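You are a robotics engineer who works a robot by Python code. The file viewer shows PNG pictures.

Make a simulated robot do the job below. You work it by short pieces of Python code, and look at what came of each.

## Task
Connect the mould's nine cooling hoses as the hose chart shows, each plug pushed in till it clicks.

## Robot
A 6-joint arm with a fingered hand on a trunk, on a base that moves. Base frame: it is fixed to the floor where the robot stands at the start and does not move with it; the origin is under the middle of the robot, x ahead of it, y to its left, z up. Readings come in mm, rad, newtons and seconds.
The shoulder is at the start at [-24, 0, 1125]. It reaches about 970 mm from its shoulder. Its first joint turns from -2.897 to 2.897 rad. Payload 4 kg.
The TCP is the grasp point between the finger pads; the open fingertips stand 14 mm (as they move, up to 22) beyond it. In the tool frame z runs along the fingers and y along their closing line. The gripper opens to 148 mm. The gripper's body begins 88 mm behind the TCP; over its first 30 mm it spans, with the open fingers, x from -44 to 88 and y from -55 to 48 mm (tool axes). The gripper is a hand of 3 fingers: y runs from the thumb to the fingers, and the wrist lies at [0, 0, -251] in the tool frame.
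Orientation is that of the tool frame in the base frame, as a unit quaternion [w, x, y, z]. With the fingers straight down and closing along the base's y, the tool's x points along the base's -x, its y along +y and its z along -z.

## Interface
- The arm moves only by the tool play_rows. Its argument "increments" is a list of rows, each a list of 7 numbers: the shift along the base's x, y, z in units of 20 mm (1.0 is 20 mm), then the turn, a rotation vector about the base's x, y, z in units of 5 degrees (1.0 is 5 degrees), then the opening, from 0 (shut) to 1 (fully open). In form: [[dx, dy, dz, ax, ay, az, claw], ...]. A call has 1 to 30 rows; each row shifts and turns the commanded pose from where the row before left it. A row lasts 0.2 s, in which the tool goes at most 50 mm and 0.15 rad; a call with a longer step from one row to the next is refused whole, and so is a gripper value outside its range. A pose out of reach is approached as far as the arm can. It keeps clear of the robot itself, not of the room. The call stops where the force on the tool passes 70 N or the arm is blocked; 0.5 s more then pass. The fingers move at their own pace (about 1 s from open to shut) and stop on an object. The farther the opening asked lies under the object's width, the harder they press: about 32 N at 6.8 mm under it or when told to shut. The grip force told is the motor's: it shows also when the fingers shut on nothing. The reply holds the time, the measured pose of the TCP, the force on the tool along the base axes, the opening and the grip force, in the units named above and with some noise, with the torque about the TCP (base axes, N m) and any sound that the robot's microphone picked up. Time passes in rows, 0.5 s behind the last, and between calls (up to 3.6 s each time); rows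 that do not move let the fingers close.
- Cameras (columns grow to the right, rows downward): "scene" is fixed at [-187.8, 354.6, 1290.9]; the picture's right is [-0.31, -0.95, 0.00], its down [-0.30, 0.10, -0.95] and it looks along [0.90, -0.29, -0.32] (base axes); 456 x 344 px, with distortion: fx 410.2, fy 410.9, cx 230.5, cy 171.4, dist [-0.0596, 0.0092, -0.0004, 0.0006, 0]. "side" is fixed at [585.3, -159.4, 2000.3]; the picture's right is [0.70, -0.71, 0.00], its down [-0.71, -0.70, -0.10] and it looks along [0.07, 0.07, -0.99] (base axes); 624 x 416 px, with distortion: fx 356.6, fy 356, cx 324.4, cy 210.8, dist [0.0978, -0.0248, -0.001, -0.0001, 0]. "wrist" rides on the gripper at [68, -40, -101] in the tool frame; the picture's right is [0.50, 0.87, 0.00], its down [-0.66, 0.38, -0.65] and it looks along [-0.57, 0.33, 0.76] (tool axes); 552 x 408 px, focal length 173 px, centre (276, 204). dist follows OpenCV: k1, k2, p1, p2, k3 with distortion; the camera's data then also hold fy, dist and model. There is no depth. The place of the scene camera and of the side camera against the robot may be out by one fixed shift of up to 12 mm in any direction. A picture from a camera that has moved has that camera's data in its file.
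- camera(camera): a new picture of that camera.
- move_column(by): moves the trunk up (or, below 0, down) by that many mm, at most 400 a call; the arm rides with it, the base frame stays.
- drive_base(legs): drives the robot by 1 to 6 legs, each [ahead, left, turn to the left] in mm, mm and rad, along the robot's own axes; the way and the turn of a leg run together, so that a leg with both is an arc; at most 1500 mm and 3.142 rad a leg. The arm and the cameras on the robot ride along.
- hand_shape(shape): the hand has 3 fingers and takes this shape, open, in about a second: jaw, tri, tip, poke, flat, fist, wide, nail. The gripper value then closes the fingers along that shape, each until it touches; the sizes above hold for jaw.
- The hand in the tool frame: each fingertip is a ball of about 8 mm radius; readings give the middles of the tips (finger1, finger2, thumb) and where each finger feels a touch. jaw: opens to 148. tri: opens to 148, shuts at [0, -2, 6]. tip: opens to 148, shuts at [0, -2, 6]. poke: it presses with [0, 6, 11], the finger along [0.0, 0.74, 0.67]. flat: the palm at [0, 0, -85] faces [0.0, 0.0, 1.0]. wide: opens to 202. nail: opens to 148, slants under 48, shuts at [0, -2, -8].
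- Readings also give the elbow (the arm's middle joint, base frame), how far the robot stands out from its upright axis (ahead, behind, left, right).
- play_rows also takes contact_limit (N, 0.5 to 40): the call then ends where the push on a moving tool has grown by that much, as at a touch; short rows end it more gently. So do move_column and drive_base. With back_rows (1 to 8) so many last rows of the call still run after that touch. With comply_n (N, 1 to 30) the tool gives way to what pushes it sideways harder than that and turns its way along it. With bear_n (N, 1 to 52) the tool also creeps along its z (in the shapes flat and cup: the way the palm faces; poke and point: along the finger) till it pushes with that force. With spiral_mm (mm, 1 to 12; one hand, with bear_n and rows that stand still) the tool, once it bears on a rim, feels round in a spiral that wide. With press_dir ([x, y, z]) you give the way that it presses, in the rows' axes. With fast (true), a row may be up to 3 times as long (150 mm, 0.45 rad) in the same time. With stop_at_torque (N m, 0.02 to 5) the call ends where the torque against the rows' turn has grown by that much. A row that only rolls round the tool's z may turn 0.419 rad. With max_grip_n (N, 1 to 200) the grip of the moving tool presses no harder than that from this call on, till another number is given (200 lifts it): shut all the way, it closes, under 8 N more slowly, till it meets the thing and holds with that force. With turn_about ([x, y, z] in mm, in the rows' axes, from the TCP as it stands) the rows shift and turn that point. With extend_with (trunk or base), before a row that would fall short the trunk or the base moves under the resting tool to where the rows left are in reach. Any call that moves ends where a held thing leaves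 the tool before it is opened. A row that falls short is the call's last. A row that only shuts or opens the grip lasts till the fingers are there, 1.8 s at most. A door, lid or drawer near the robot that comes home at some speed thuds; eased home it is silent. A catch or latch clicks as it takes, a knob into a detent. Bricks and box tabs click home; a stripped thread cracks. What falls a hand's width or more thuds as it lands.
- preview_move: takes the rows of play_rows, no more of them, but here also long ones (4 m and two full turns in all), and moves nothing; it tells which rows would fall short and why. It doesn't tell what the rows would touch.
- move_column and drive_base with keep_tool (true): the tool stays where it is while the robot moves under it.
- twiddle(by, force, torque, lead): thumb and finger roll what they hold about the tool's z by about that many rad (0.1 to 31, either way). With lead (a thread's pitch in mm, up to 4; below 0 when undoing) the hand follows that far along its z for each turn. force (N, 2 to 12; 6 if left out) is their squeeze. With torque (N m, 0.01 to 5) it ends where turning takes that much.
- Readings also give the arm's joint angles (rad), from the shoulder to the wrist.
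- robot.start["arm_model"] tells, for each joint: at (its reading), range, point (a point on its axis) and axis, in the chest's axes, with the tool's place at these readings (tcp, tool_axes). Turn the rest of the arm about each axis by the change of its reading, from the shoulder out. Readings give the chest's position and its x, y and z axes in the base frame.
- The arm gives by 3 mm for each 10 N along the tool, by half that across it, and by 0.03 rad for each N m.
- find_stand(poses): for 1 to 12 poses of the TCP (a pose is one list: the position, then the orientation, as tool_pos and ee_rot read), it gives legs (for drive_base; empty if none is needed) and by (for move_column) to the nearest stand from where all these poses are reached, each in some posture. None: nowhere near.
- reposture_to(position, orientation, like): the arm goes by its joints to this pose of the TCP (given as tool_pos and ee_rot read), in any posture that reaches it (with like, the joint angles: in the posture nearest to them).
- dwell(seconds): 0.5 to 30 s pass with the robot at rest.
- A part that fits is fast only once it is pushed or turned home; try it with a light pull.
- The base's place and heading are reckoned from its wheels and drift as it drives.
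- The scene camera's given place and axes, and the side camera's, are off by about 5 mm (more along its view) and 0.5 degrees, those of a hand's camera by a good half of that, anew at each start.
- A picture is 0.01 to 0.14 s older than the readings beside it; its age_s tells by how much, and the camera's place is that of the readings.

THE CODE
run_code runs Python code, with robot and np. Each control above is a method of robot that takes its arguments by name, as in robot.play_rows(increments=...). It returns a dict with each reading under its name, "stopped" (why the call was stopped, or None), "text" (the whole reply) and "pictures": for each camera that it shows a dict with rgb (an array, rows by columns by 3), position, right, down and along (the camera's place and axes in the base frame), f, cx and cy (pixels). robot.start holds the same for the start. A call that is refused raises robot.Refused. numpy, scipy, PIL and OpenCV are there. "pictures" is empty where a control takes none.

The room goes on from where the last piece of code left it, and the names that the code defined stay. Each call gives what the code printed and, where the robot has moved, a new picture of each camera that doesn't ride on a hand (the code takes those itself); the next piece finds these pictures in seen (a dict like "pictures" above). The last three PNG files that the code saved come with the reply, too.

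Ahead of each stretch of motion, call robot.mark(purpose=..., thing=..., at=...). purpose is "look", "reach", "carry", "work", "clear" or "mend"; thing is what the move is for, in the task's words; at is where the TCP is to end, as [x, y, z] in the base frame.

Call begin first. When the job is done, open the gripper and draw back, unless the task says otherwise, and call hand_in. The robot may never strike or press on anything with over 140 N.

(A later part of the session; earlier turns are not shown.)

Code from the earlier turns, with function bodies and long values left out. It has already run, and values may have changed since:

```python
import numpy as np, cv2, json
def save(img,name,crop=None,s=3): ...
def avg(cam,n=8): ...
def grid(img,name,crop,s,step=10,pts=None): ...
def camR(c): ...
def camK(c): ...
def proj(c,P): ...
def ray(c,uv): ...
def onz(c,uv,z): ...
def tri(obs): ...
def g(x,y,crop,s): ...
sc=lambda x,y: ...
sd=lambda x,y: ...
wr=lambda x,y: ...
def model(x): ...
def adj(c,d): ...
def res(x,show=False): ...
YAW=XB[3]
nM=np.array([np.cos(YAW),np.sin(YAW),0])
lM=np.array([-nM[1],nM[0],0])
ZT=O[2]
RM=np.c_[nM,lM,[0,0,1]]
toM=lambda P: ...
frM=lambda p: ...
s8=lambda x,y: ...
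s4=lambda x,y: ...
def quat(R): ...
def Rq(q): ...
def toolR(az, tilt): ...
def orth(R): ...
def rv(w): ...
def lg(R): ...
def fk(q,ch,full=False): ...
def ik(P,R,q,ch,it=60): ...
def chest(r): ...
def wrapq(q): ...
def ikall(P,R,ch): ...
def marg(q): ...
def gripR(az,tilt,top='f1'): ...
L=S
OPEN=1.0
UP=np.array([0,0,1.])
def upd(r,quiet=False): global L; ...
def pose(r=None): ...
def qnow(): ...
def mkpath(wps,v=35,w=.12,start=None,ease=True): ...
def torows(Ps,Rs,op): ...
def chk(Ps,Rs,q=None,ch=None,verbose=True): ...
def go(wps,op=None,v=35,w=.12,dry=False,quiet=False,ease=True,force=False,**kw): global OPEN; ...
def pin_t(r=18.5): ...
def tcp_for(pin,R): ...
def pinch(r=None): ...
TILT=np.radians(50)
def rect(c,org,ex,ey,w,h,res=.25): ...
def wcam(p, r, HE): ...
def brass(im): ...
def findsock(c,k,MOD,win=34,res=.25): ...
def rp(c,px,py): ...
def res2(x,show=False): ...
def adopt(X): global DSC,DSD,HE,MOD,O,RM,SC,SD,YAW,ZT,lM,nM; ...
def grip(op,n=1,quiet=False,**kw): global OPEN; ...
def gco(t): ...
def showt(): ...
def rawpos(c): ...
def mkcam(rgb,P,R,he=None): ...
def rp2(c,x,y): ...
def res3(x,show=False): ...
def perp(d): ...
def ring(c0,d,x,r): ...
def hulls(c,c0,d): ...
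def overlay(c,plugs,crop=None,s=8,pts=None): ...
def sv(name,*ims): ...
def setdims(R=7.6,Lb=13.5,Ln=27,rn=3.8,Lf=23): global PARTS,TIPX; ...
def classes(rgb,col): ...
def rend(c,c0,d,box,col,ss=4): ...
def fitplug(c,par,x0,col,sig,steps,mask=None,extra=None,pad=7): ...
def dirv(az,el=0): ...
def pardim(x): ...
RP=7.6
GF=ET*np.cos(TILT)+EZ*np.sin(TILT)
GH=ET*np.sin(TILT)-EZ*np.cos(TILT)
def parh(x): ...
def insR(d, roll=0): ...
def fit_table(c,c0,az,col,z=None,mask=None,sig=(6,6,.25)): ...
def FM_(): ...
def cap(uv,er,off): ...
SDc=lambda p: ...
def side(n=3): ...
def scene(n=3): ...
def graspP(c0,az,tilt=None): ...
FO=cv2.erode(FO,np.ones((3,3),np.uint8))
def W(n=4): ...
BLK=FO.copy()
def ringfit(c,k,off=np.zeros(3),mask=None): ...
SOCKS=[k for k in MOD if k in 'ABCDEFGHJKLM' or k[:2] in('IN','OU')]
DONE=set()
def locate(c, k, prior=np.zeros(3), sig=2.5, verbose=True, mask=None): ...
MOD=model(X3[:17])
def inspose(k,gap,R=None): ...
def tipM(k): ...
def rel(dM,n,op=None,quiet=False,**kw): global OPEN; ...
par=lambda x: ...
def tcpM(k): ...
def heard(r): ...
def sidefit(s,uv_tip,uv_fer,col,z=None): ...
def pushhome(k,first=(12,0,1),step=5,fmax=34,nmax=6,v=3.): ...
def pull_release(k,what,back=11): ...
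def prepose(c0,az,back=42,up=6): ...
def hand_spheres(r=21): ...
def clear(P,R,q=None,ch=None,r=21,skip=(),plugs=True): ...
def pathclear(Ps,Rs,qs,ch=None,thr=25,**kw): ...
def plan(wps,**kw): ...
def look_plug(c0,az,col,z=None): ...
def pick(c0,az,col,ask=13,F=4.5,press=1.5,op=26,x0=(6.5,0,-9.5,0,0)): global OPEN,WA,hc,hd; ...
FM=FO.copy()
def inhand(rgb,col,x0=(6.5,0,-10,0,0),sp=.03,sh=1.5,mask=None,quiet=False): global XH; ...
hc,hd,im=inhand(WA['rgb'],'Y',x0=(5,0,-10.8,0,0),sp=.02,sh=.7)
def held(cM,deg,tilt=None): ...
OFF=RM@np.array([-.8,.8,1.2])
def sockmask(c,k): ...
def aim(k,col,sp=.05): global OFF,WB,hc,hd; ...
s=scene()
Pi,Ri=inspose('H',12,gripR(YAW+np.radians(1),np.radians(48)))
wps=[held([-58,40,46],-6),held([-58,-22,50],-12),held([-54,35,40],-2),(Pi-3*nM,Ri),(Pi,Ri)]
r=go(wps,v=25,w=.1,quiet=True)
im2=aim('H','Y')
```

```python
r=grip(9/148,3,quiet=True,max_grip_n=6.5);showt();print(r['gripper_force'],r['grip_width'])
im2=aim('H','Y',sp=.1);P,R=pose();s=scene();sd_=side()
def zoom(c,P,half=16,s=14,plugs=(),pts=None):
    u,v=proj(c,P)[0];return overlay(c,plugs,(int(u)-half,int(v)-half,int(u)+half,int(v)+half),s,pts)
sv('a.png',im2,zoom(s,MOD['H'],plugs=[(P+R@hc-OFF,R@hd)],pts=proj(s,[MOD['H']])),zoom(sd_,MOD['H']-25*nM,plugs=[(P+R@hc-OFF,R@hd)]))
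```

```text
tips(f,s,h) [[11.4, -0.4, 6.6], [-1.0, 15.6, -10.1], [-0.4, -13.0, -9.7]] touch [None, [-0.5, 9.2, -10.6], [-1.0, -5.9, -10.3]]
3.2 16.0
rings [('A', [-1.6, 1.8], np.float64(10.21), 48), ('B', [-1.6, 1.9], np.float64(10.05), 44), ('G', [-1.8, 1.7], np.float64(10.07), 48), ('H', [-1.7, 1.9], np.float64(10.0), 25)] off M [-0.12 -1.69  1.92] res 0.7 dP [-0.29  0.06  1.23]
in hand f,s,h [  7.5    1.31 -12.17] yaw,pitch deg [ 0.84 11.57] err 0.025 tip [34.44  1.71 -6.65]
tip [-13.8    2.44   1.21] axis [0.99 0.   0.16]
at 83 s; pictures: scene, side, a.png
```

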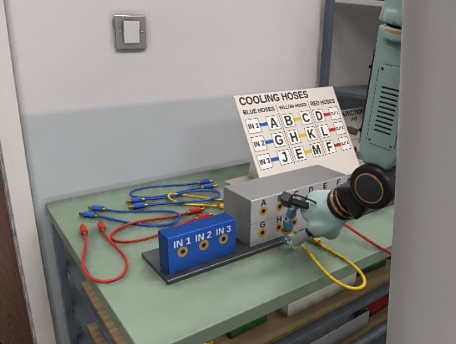

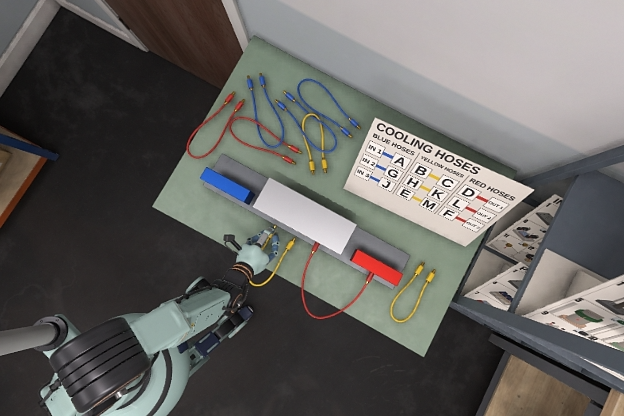

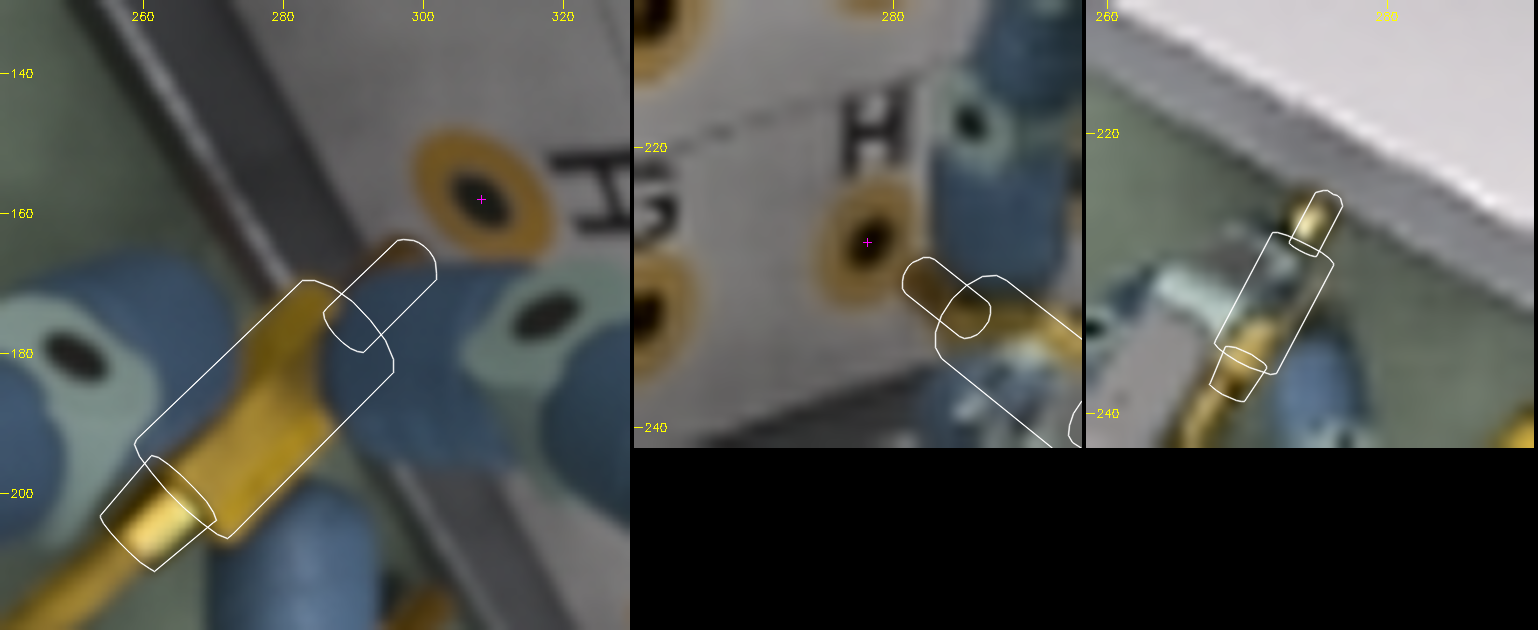

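```python
def insert(k,what,R=None,lim=5,depth=13,dz=0.):
    global hc,hd
    R=pose()[1] if R is None else R
    S_=MOD[k]+OFF+dz*UP;tip=hc+TIPX*hd;a=-(hc@GF+.7)/(hd@GF);pin=hc+a*hd;Lp=TIPX-a
    byt=lambda d:S_+d*nM-R@tip
    byp=lambda d:S_+(d-Lp)*nM-R@pin
    wps=[(byt(-2.5),R),(.85*byt(2.5)+.15*byp(2.5),R),(byp(8),R),(byp(depth),R)]
    robot.mark(purpose='work',thing=what+', plug into '+k,at=list(map(float,wps[-1][0])))
    P0=pose()[0]
    if np.linalg.norm(P0-wps[0][0])>14:go([(byt(-5),R)],v=8,w=.06,ease=False,quiet=True)
    r=go(wps,v=3.5,w=.04,ease=False,contact_limit=lim,quiet=True)
    P,R2=pose();pm=(P+R2@pin-S_)@RM;print('depth %.1f'%(pm[0]+Lp),'pinch off axis',pm[1:].round(1),'F',FM_().round(1),heard(r),r['gripper_force']);showt()
    w=W(2);o=locate(w,k,OFF,verbose=False);print('depth by picture %.1f'%(pm[0]+Lp-(o-OFF)@nM),((o-OFF)@RM).round(1))
    return overlay(w,[(P+R2@hc,R2@hd)],(240,130,330,220),7,proj(w,[MOD[k]+o])),pm[0]+Lp,bool(heard(r))
im,dep,snap=insert('H','yellow hose',gripR(YAW+np.radians(1),np.radians(47)));sv('a.png',im)
```

```text
STOPPED stopped in row 9: the held thing left the tool; the commanded pose is now the measured one
depth 10.6 pinch off axis [0.2 1.9] F [-0.2 -0.1  0.3] [] 4.0
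tips(f,s,h) [[9.2, 0.9, 5.4], [-0.4, 7.6, -5.2], [-0.0, -9.2, -7.2]] touch [None, [4.6, 4.1, -13.1], None]
depth by picture 11.3 [-0.7  1.  -0. ]
at 85 s; pictures: scene, side, a.png
```

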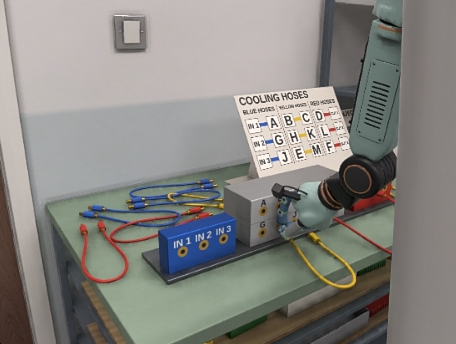

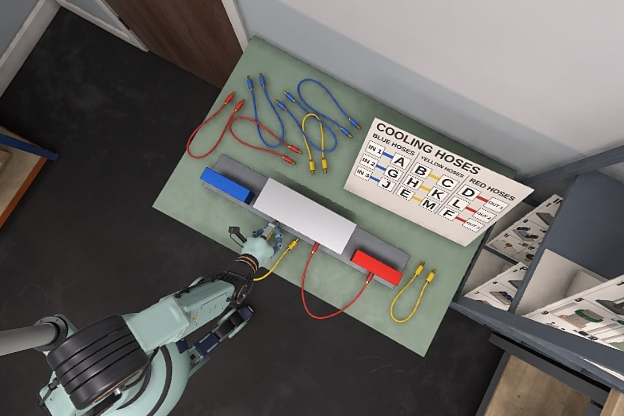

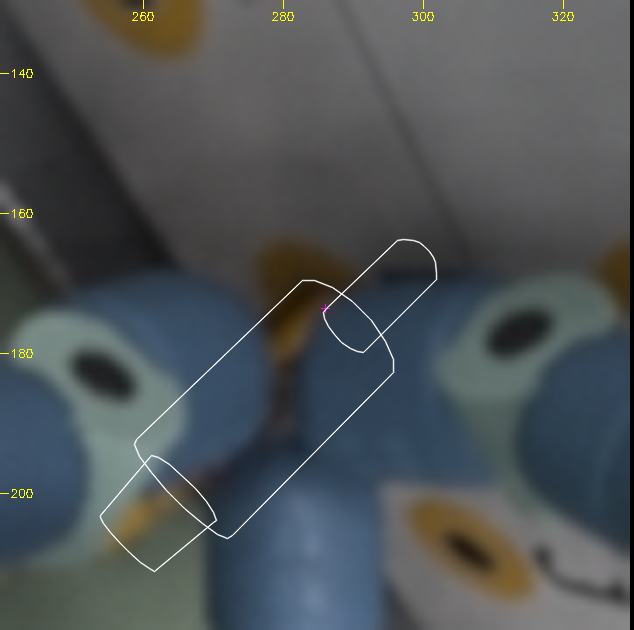

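```python
s=scene();sd_=side();w=W()
sv('a.png',zoom(s,MOD['H']-30*nM,25,12),zoom(sd_,MOD['H']-30*nM,25,12),grid(w['rgb'],None,(200,150,320,270),5,20))
```

```text
at 85 s; pictures: a.png
```

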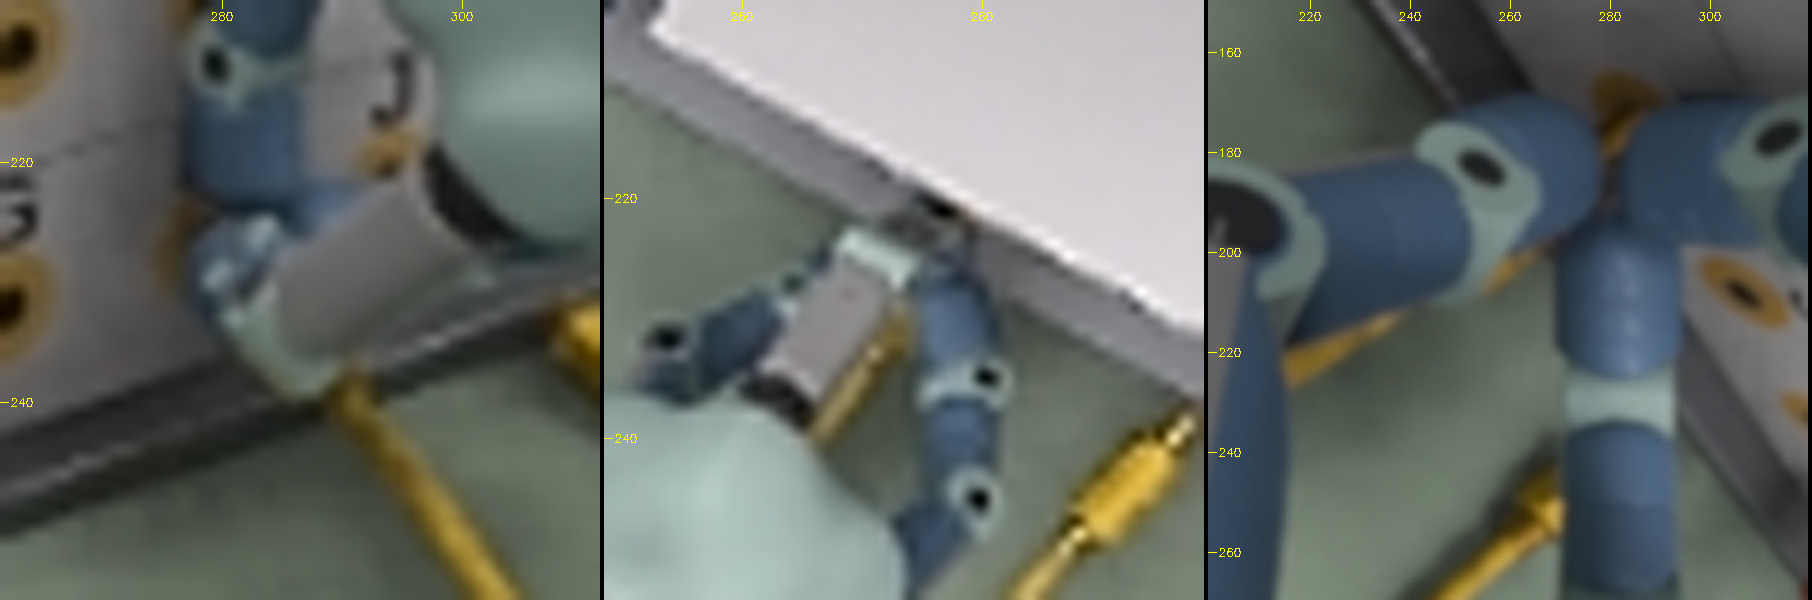

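```python
robot.mark(purpose='mend',thing='yellow hose, plug in H',at=list(map(float,pose()[0]-18*nM)))
print(tcpM('H'))
r=rel([-17,0,1],3,op=24/148,quiet=True);print(tcpM('H'),FM_())
def stuck(k,col,x0=(7,0,.2)):
    global OFF
    w=W();OFF=locate(w,k,OFF,mask=FO*BLK);s_=MOD[k]+OFF
    def par(x):
        d=dirv(YAW+x[1],x[2]);return s_+lM*x[3]+UP*x[4]+d*(x[0]-TIPX),d
    x,e=fitplug(w,par,list(x0)+[0,0],col,[4,.06,.15,.3,.3],[.3,.015,.015,.3,.3],FO*sockmask(w,k))
    print('stuck depth %.1f yaw %.1f pitch %.1f err %.3f'%(x[0],np.degrees(x[1]),np.degrees(x[2]),e),x[3:])
    return par(x),overlay(w,[par(x)],(240,130,330,220),7,proj(w,[s_]))
(pc,pd),im=stuck('H','Y');s=scene()
sv('a.png',im,zoom(s,MOD['H']-20*nM,20,14,plugs=[(pc-OFF,pd)]))
```

```text
[-23.9    1.49  15.72]
[-41.9    1.88  15.92] [-0.47 -0.18 -0.5 ]
rings [('A', [-0.9, 0.3], np.float64(10.28), 48), ('B', [-1.3, 0.4], np.float64(10.07), 29), ('G', [-1.1, -0.4], np.float64(10.22), 48), ('H', [-1.3, -0.1], np.float64(9.94), 22)] off M [-1.04 -0.64  1.03] res 0.7 dP [ 1.33 -0.76  1.43]
stuck depth 0.4 yaw -8.8 pitch 3.7 err 0.040 [-0.2  -0.16]
at 86 s; pictures: scene, side, a.png
```

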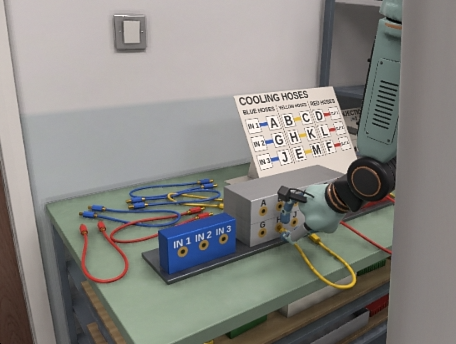

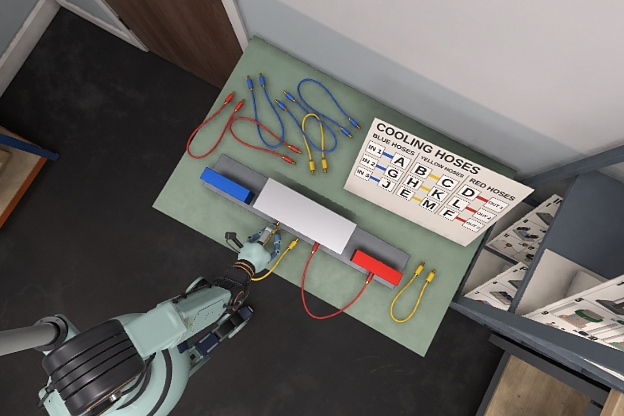

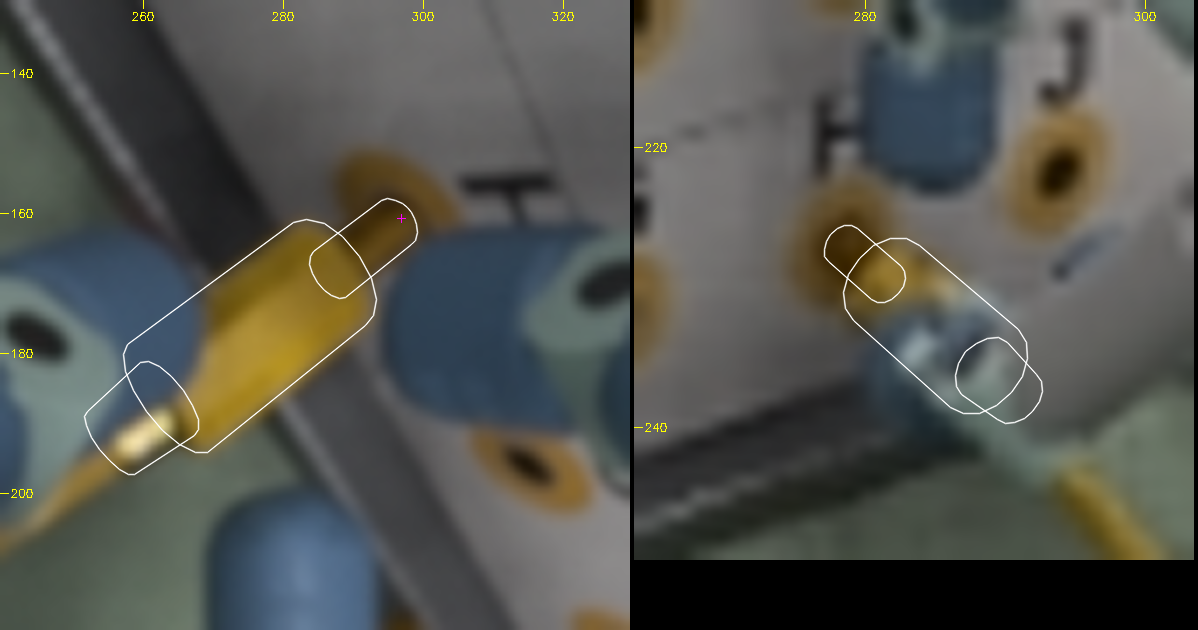

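```python
sd_=side(6)
alt=(MOD['H']+OFF+dirv(YAW,np.radians(14))*(1.5-TIPX),dirv(YAW,np.radians(14)))
w=W()
sv('a.png',zoom(sd_,MOD['H']-25*nM,16,16,plugs=[(pc-OFF+2.5*lM,pd)]),zoom(sd_,MOD['H']-25*nM,16,16,plugs=[(alt[0]-OFF+2.5*lM,alt[1])]),overlay(w,[alt],(240,130,330,220),6))
sv('b.png',zoom(sd_,MOD['H']-25*nM,24,16),grid(w['rgb'],None,(140,130,340,330),4,20))
```

```text
at 86 s; pictures: a.png, b.png
```

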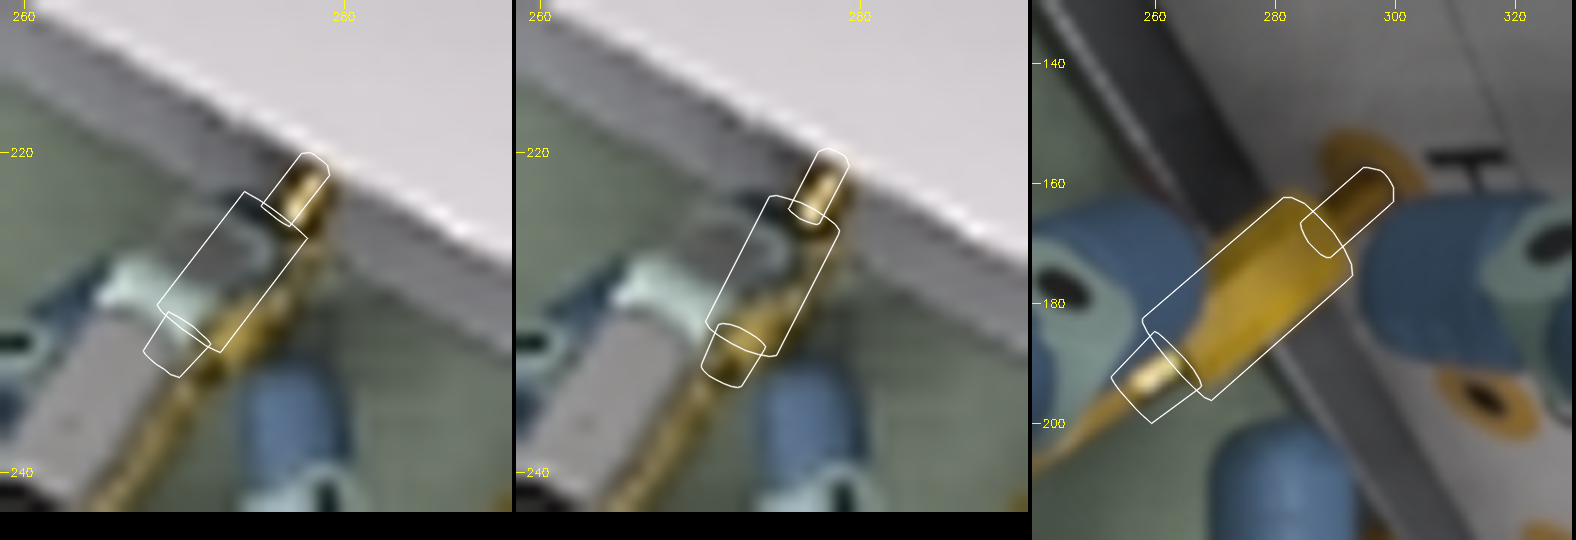

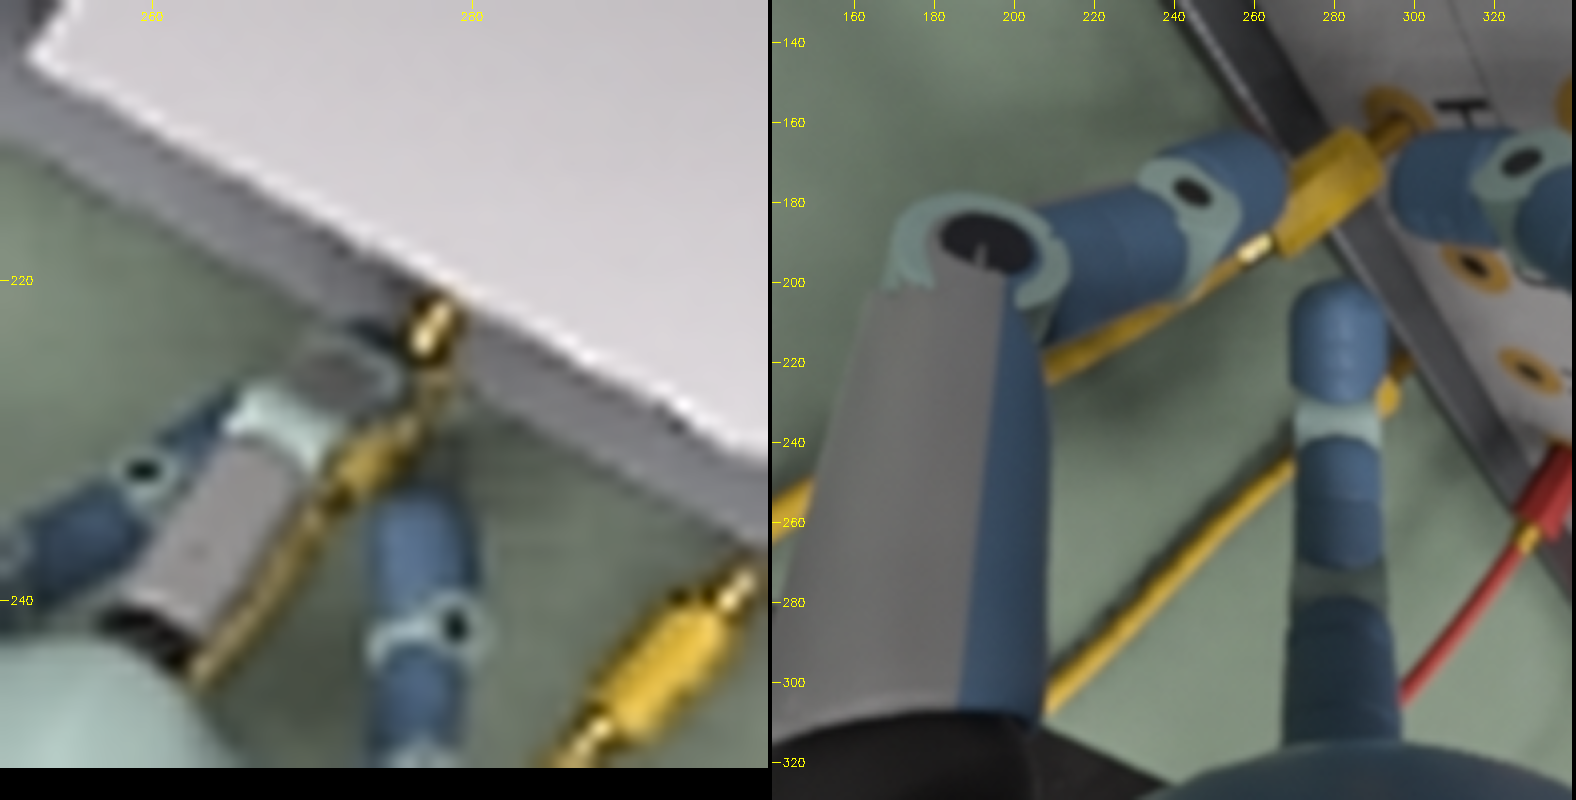

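```python
pd=dirv(YAW-np.radians(1),np.radians(14));pc=MOD['H']+OFF+pd*(2-TIPX)
Rg=gripR(YAW-np.radians(1),np.radians(61));Pg=pc-Rg@(GF*6.5+GH*-8.2)
robot.mark(purpose='mend',thing='yellow hose, grip the plug at H',at=list(map(float,Pg)))
r=go([(Pg+11*UP-5*nM,Rg),(Pg,Rg)],op=27/148,v=6,w=.07,quiet=True);print(tcpM('H'),(Pg-MOD['H']-OFF)@RM);showt()
w=W();im0=overlay(w,[(pc,pd)],(240,130,330,220),6)
r=grip(9/148,6,quiet=True,max_grip_n=9);showt();print(r['gripper_force'],r['grip_width'],FM_())
XH=np.array([6.5,0,-8.2,0,.05]);im=aim('H','Y');sv('a.png',im0,im)
```

```text
[-31.73   0.04   0.91] [-32.68   0.57   0.64]
tips(f,s,h) [[18.4, 0.3, 12.3], [-2.3, 18.7, -12.7], [-2.1, -18.1, -11.7]] touch []
tips(f,s,h) [[12.8, -1.5, 6.4], [-1.2, 13.7, -8.4], [-0.9, -13.2, -8.9]] touch [[13.5, -0.9, 2.3], [0.1, 8.5, -8.3], [-0.8, -7.6, -8.2]]
8.9 16.8 [-0.28 -0.06  0.14]
rings [('A', [-0.6, 1.1], np.float64(10.31), 48), ('B', [-0.7, 1.3], np.float64(10.12), 37), ('G', [-0.9, 0.7], np.float64(10.13), 48)] off M [-1.48 -0.5   1.24] res 1.3 dP [-0.14 -2.11  1.28]
in hand f,s,h [ 3.01 -0.23 -6.07] yaw,pitch deg [-5.1  4.1] err 0.021 tip [30.33 -2.66 -4.1 ]
tip [-0.84  1.79  2.71] axis [0.96 0.07 0.26]
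at 91 s; pictures: scene, side, a.png
```

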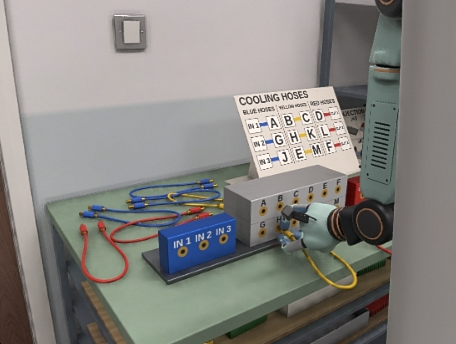

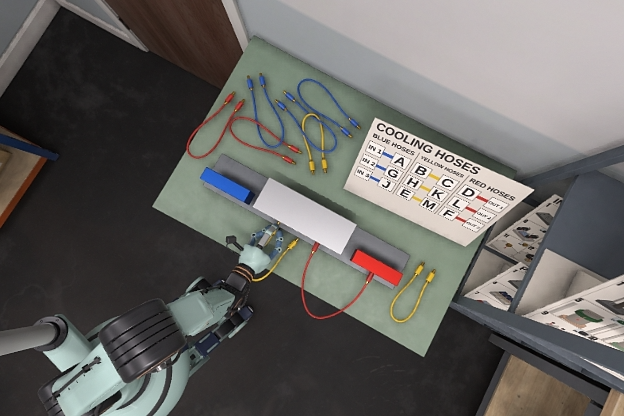

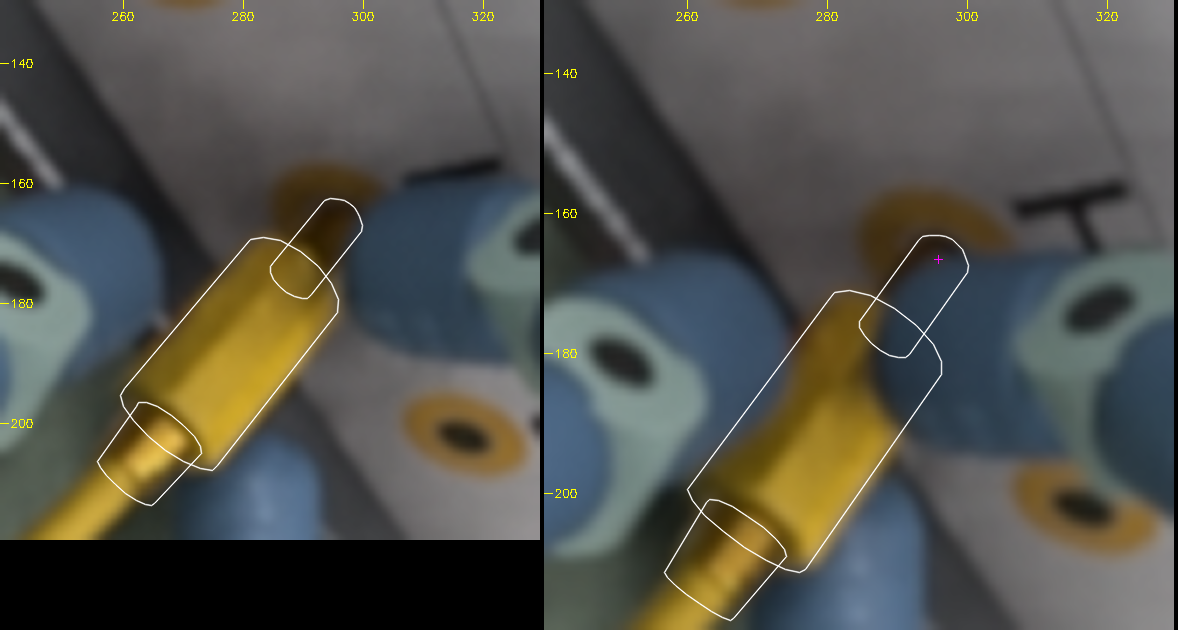

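```python
Pi,Ri=inspose('H',4)
r=go([(Pi,Ri)],v=6,w=.07,quiet=True);showt()
im=aim('H','Y');P,R=pose();s=scene();sd_=side()
sv('a.png',im,zoom(s,MOD['H'],plugs=[(P+R@hc-OFF,R@hd)],pts=proj(s,[MOD['H']])),zoom(sd_,MOD['H']-25*nM,plugs=[(P+R@hc-OFF+1.5*lM,R@hd)]))
```

```text
tips(f,s,h) [[12.9, -0.8, 6.4], [-1.1, 12.7, -9.4], [-0.9, -13.2, -8.9]] touch [[13.3, -1.0, 0.8], [-0.7, 7.1, -9.1], [-0.0, -7.5, -8.1]]
rings [('A', [-0.4, 0.8], np.float64(10.22), 48), ('B', [-0.3, 0.9], np.float64(10.05), 30), ('G', [-0.6, 0.8], np.float64(10.07), 48), ('H', [-0.3, 1.3], np.float64(9.91), 18)] off M [-1.24 -0.53  0.94] res 0.8 dP [ 0.68 -1.44  1.77]
in hand f,s,h [ 3.95  0.02 -6.64] yaw,pitch deg [-4.79  5.35] err 0.026 tip [31.23 -2.27 -4.08]
tip [-3.42  0.46 -1.04] axis [ 1.   -0.01  0.02]
at 92 s; pictures: scene, side, a.png
```

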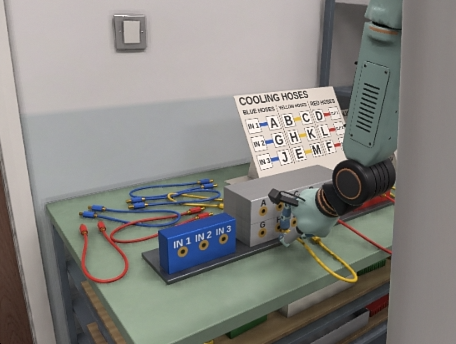

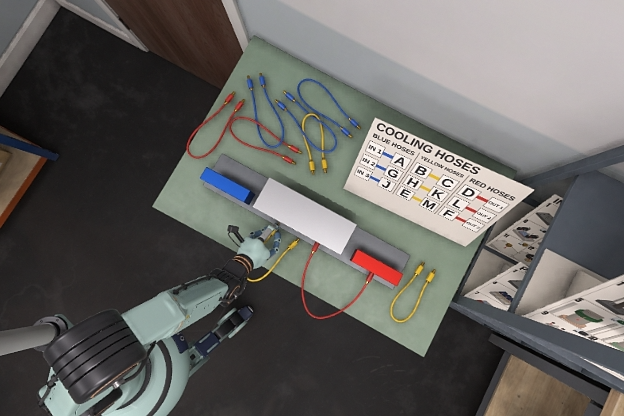

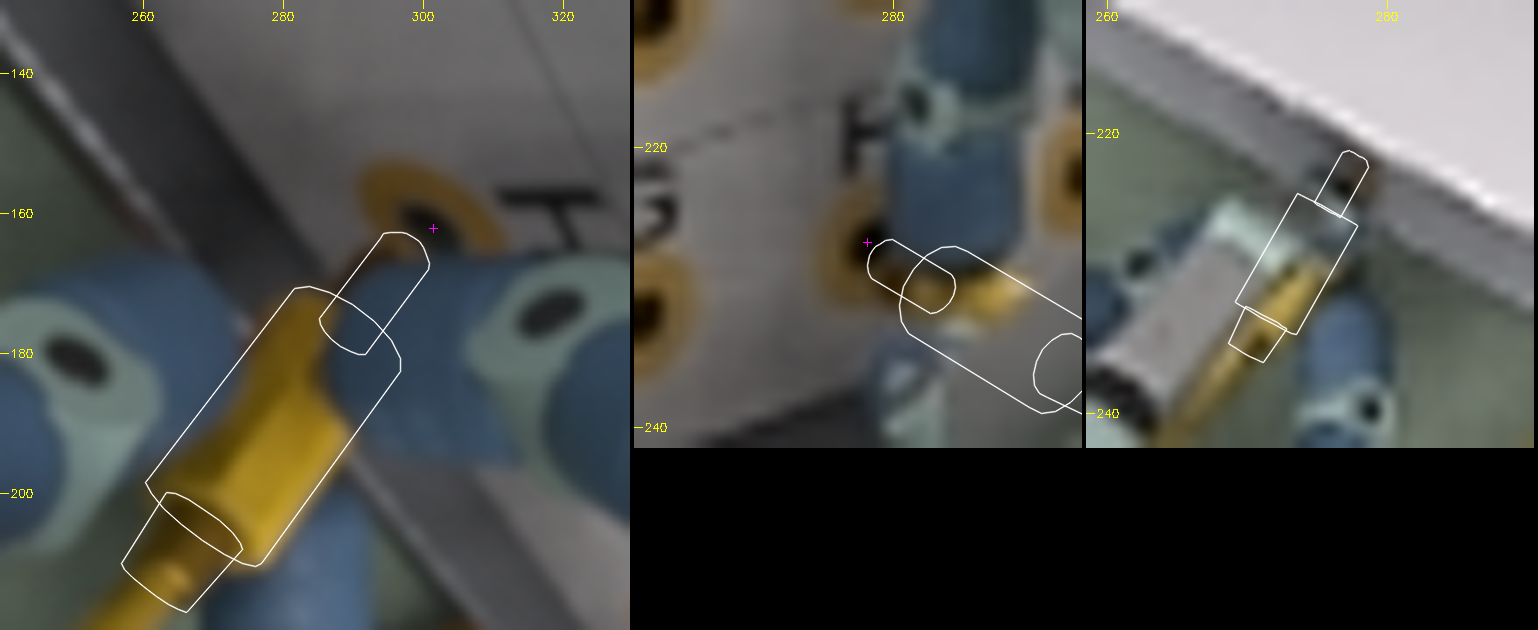

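```python
im,dep,snap=insert('H','yellow hose',lim=7,depth=12);print(L['touch']);sv('a.png',im)
```

```text
STOPPED stopped in row 5: the force on the tool changed by as much as was asked; the commanded pose now lies on the row's line, as far along as the tool got
depth 7.0 pinch off axis [-0.3  0.3] F [-1.7  1.2  0.6] [] 9.3
tips(f,s,h) [[10.3, -1.2, 6.7], [-0.9, 10.9, -8.1], [0.0, -10.9, -7.5]] touch [[9.6, -1.2, 0.2], [-1.5, 6.0, -7.7], [-0.9, -9.5, -7.6]]
depth by picture 6.9 [ 0.2 -0.   0.1]
[[6.1, 2.1, 7.2], [-8.9, 1.8, 3.8], [-0.8, -11.4, 4.2]]
at 94 s; pictures: scene, side, a.png
```

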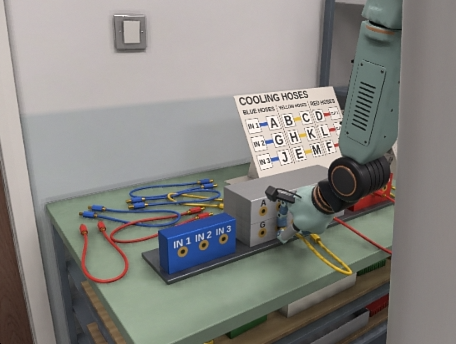

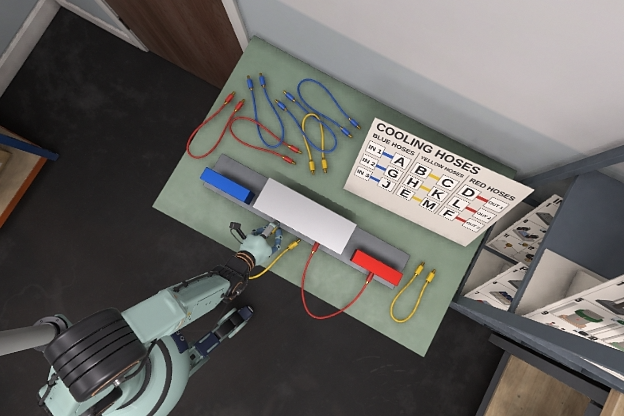

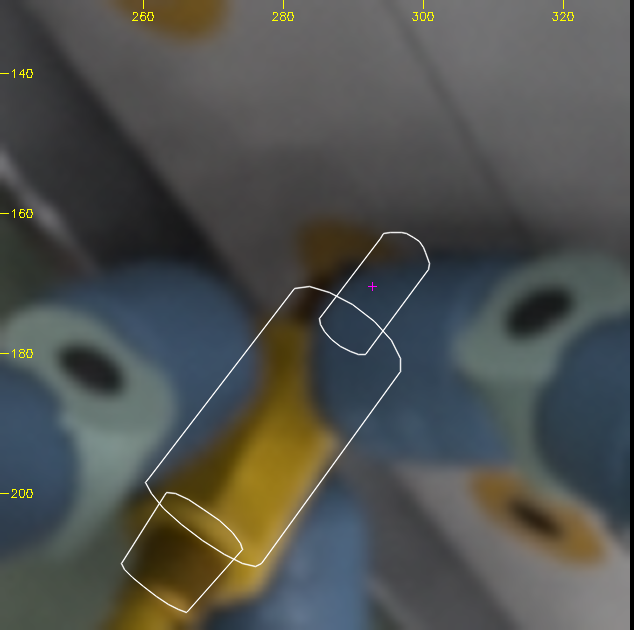

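```python
def rel2(dM,n,still=2,op=None,**kw):
    global OPEN
    if op is not None:OPEN=op
    d=RM@np.array(dM,float)/n/20
    return upd(robot.play_rows(increments=[[float(d[0]),float(d[1]),float(d[2]),0,0,0,float(OPEN)]]*n+[[0,0,0,0,0,0,float(OPEN)]]*still,**kw),True)
r=rel2([1.5,0,0],1,3);print(tcpM('H'),FM_(),r['moment']);showt()
w=W(8);o=locate(w,'H',OFF);hc2,hd2,_=inhand(w['rgb'],'Y',x0=XH+[-4.5,0,0,0,0],sp=.08,mask=sockmask(w,'H'));P,R=pose()
print('tip',(P+R@(hc2+TIPX*hd2)-MOD['H']-o)@RM,(R@hd2)@RM)
s=scene(6)
im=overlay(w,[],(260,150,320,220),10,proj(w,[MOD['H']+o]));im=np.uint8(255*(im/255)**.6)
sv('a.png',im,overlay(w,[(P+R@hc2,R@hd2)],(250,150,320,220),10),zoom(s,MOD['H'],plugs=[(P+R@hc2-o,R@hd2)],pts=proj(s,[MOD['H']])))
```

```text
[-23.66   0.17   7.7 ] [-2.95 -0.13 -0.12] [-0.01, 0.0, 0.02]
tips(f,s,h) [[11.8, 0.2, 6.3], [-0.9, 10.9, -8.1], [0.0, -10.9, -7.5]] touch [[9.2, -0.8, 0.7], [-0.4, 7.3, -6.8], [-0.5, -7.9, -6.6]]
rings [('A', [-0.4, 1.1], np.float64(10.19), 48), ('G', [-0.7, 1.1], np.float64(10.08), 48)] off M [-1.11 -0.55  0.99] res 0.9 dP [-0.31 -2.14  2.45]
in hand f,s,h [ 0.16  0.41 -6.02] yaw,pitch deg [-8.31  2.73] err 0.105 tip [27.34 -3.56 -4.71]
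tip [3.32 1.31 0.86] [ 1.    0.06 -0.03]
at 96 s; pictures: scene, side, a.png
```

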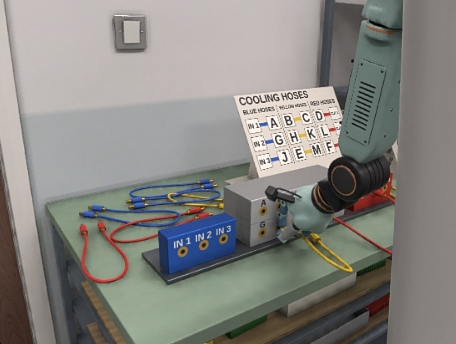

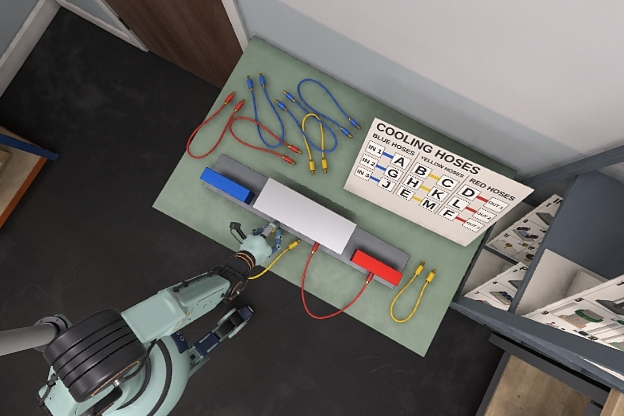

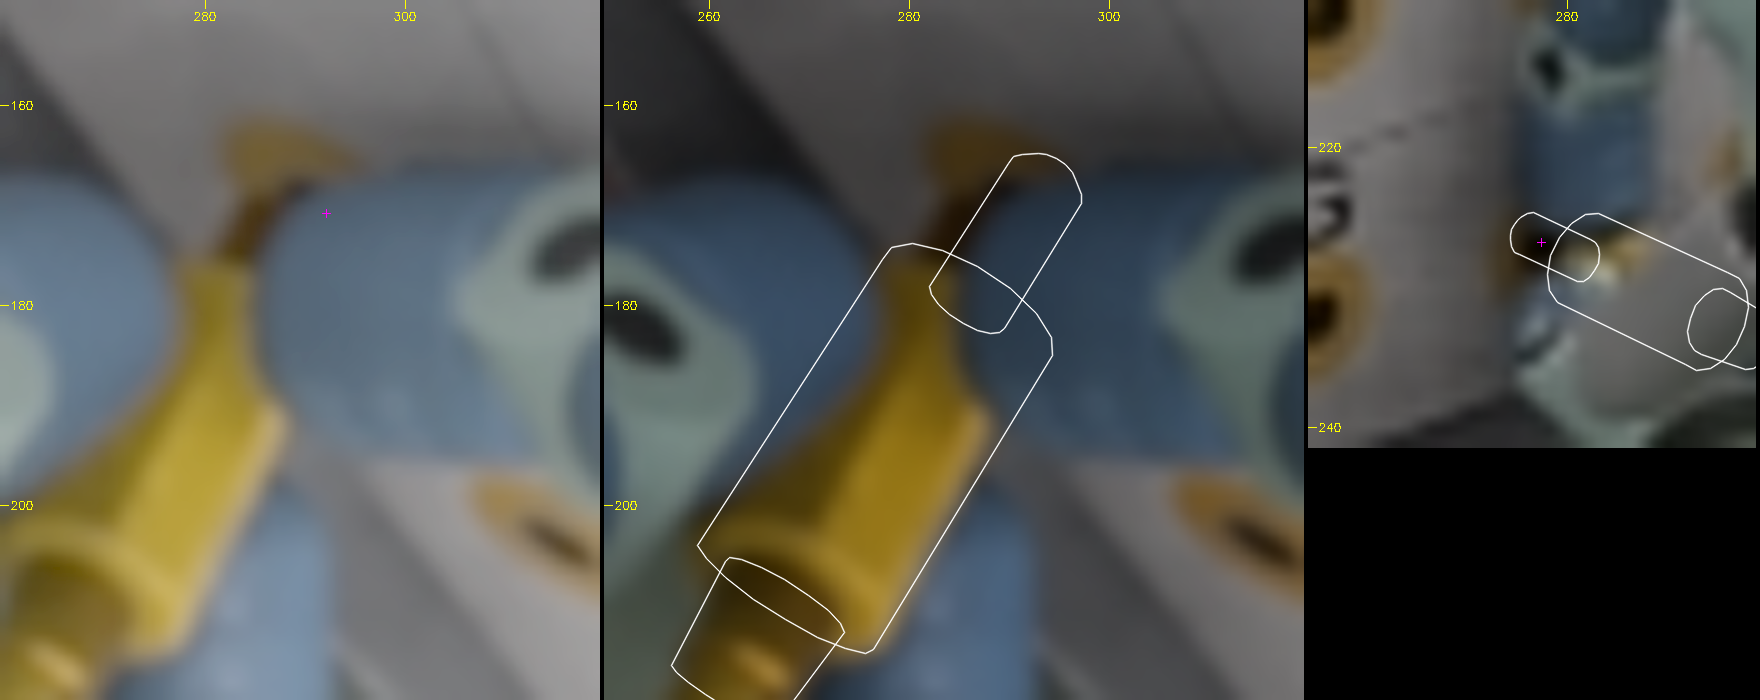

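```python
r=rel2([-12,0,0],2,0);showt()
w=W(10);o=locate(w,'H',OFF);P,R=pose();ct=mkcam(w['rgb'],np.zeros(3),np.eye(3))
gam=lambda im,g_=.6:np.uint8(255*(im/255)**g_)
ims=[gam(grid(w['rgb'],None,(245,150,315,230),9,10))]
for pt in(-5,-15):
    h_,d_,_=inhand(w['rgb'],'Y',x0=[0,0,-6,0,np.radians(pt)],sp=.003,mask=sockmask(w,'H'));print((P+R@(h_+TIPX*d_)-MOD['H']-o)@RM,(R@d_)@RM)
    ims.append(gam(overlay(ct,[(h_,d_)],(245,150,315,230),9)))
sv('a.png',*ims)
sd_=side(6);s=scene(6);sv('b.png',gam(zoom(sd_,MOD['H']-25*nM,16,22),.8),gam(zoom(s,MOD['H']-25*nM,24,15),.8))
```

```text
tips(f,s,h) [[11.8, -1.4, 7.7], [-0.7, 11.5, -7.1], [0.0, -10.9, -7.5]] touch [[9.6, -1.2, 1.3], [0.1, 6.7, -5.1], [-0.7, -9.2, -7.0]]
rings [('A', [-0.4, 2.2], np.float64(10.19), 48), ('B', [0.0, 2.4], np.float64(9.98), 32), ('G', [-0.6, 2.3], np.float64(10.05), 48), ('H', [-0.3, 2.7], np.float64(10.01), 21)] off M [-0.82 -0.7   2.12] res 1.0 dP [ 0.1  -0.97  0.35]
in hand f,s,h [-0.27 -0.56 -5.44] yaw,pitch deg [-3.36 -5.13] err 0.071 tip [27.08 -2.16 -7.9 ]
[-8.51 -0.12 -3.74] [ 0.99 -0.03 -0.17]
in hand f,s,h [-0.68 -1.33 -5.12] yaw,pitch deg [  1.9  -14.99] err 0.051 tip [ 25.87  -0.45 -12.24]
[-10.19  -1.71  -7.96] [ 0.94 -0.11 -0.33]
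at 100 s; pictures: scene, side, a.png, b.png
```

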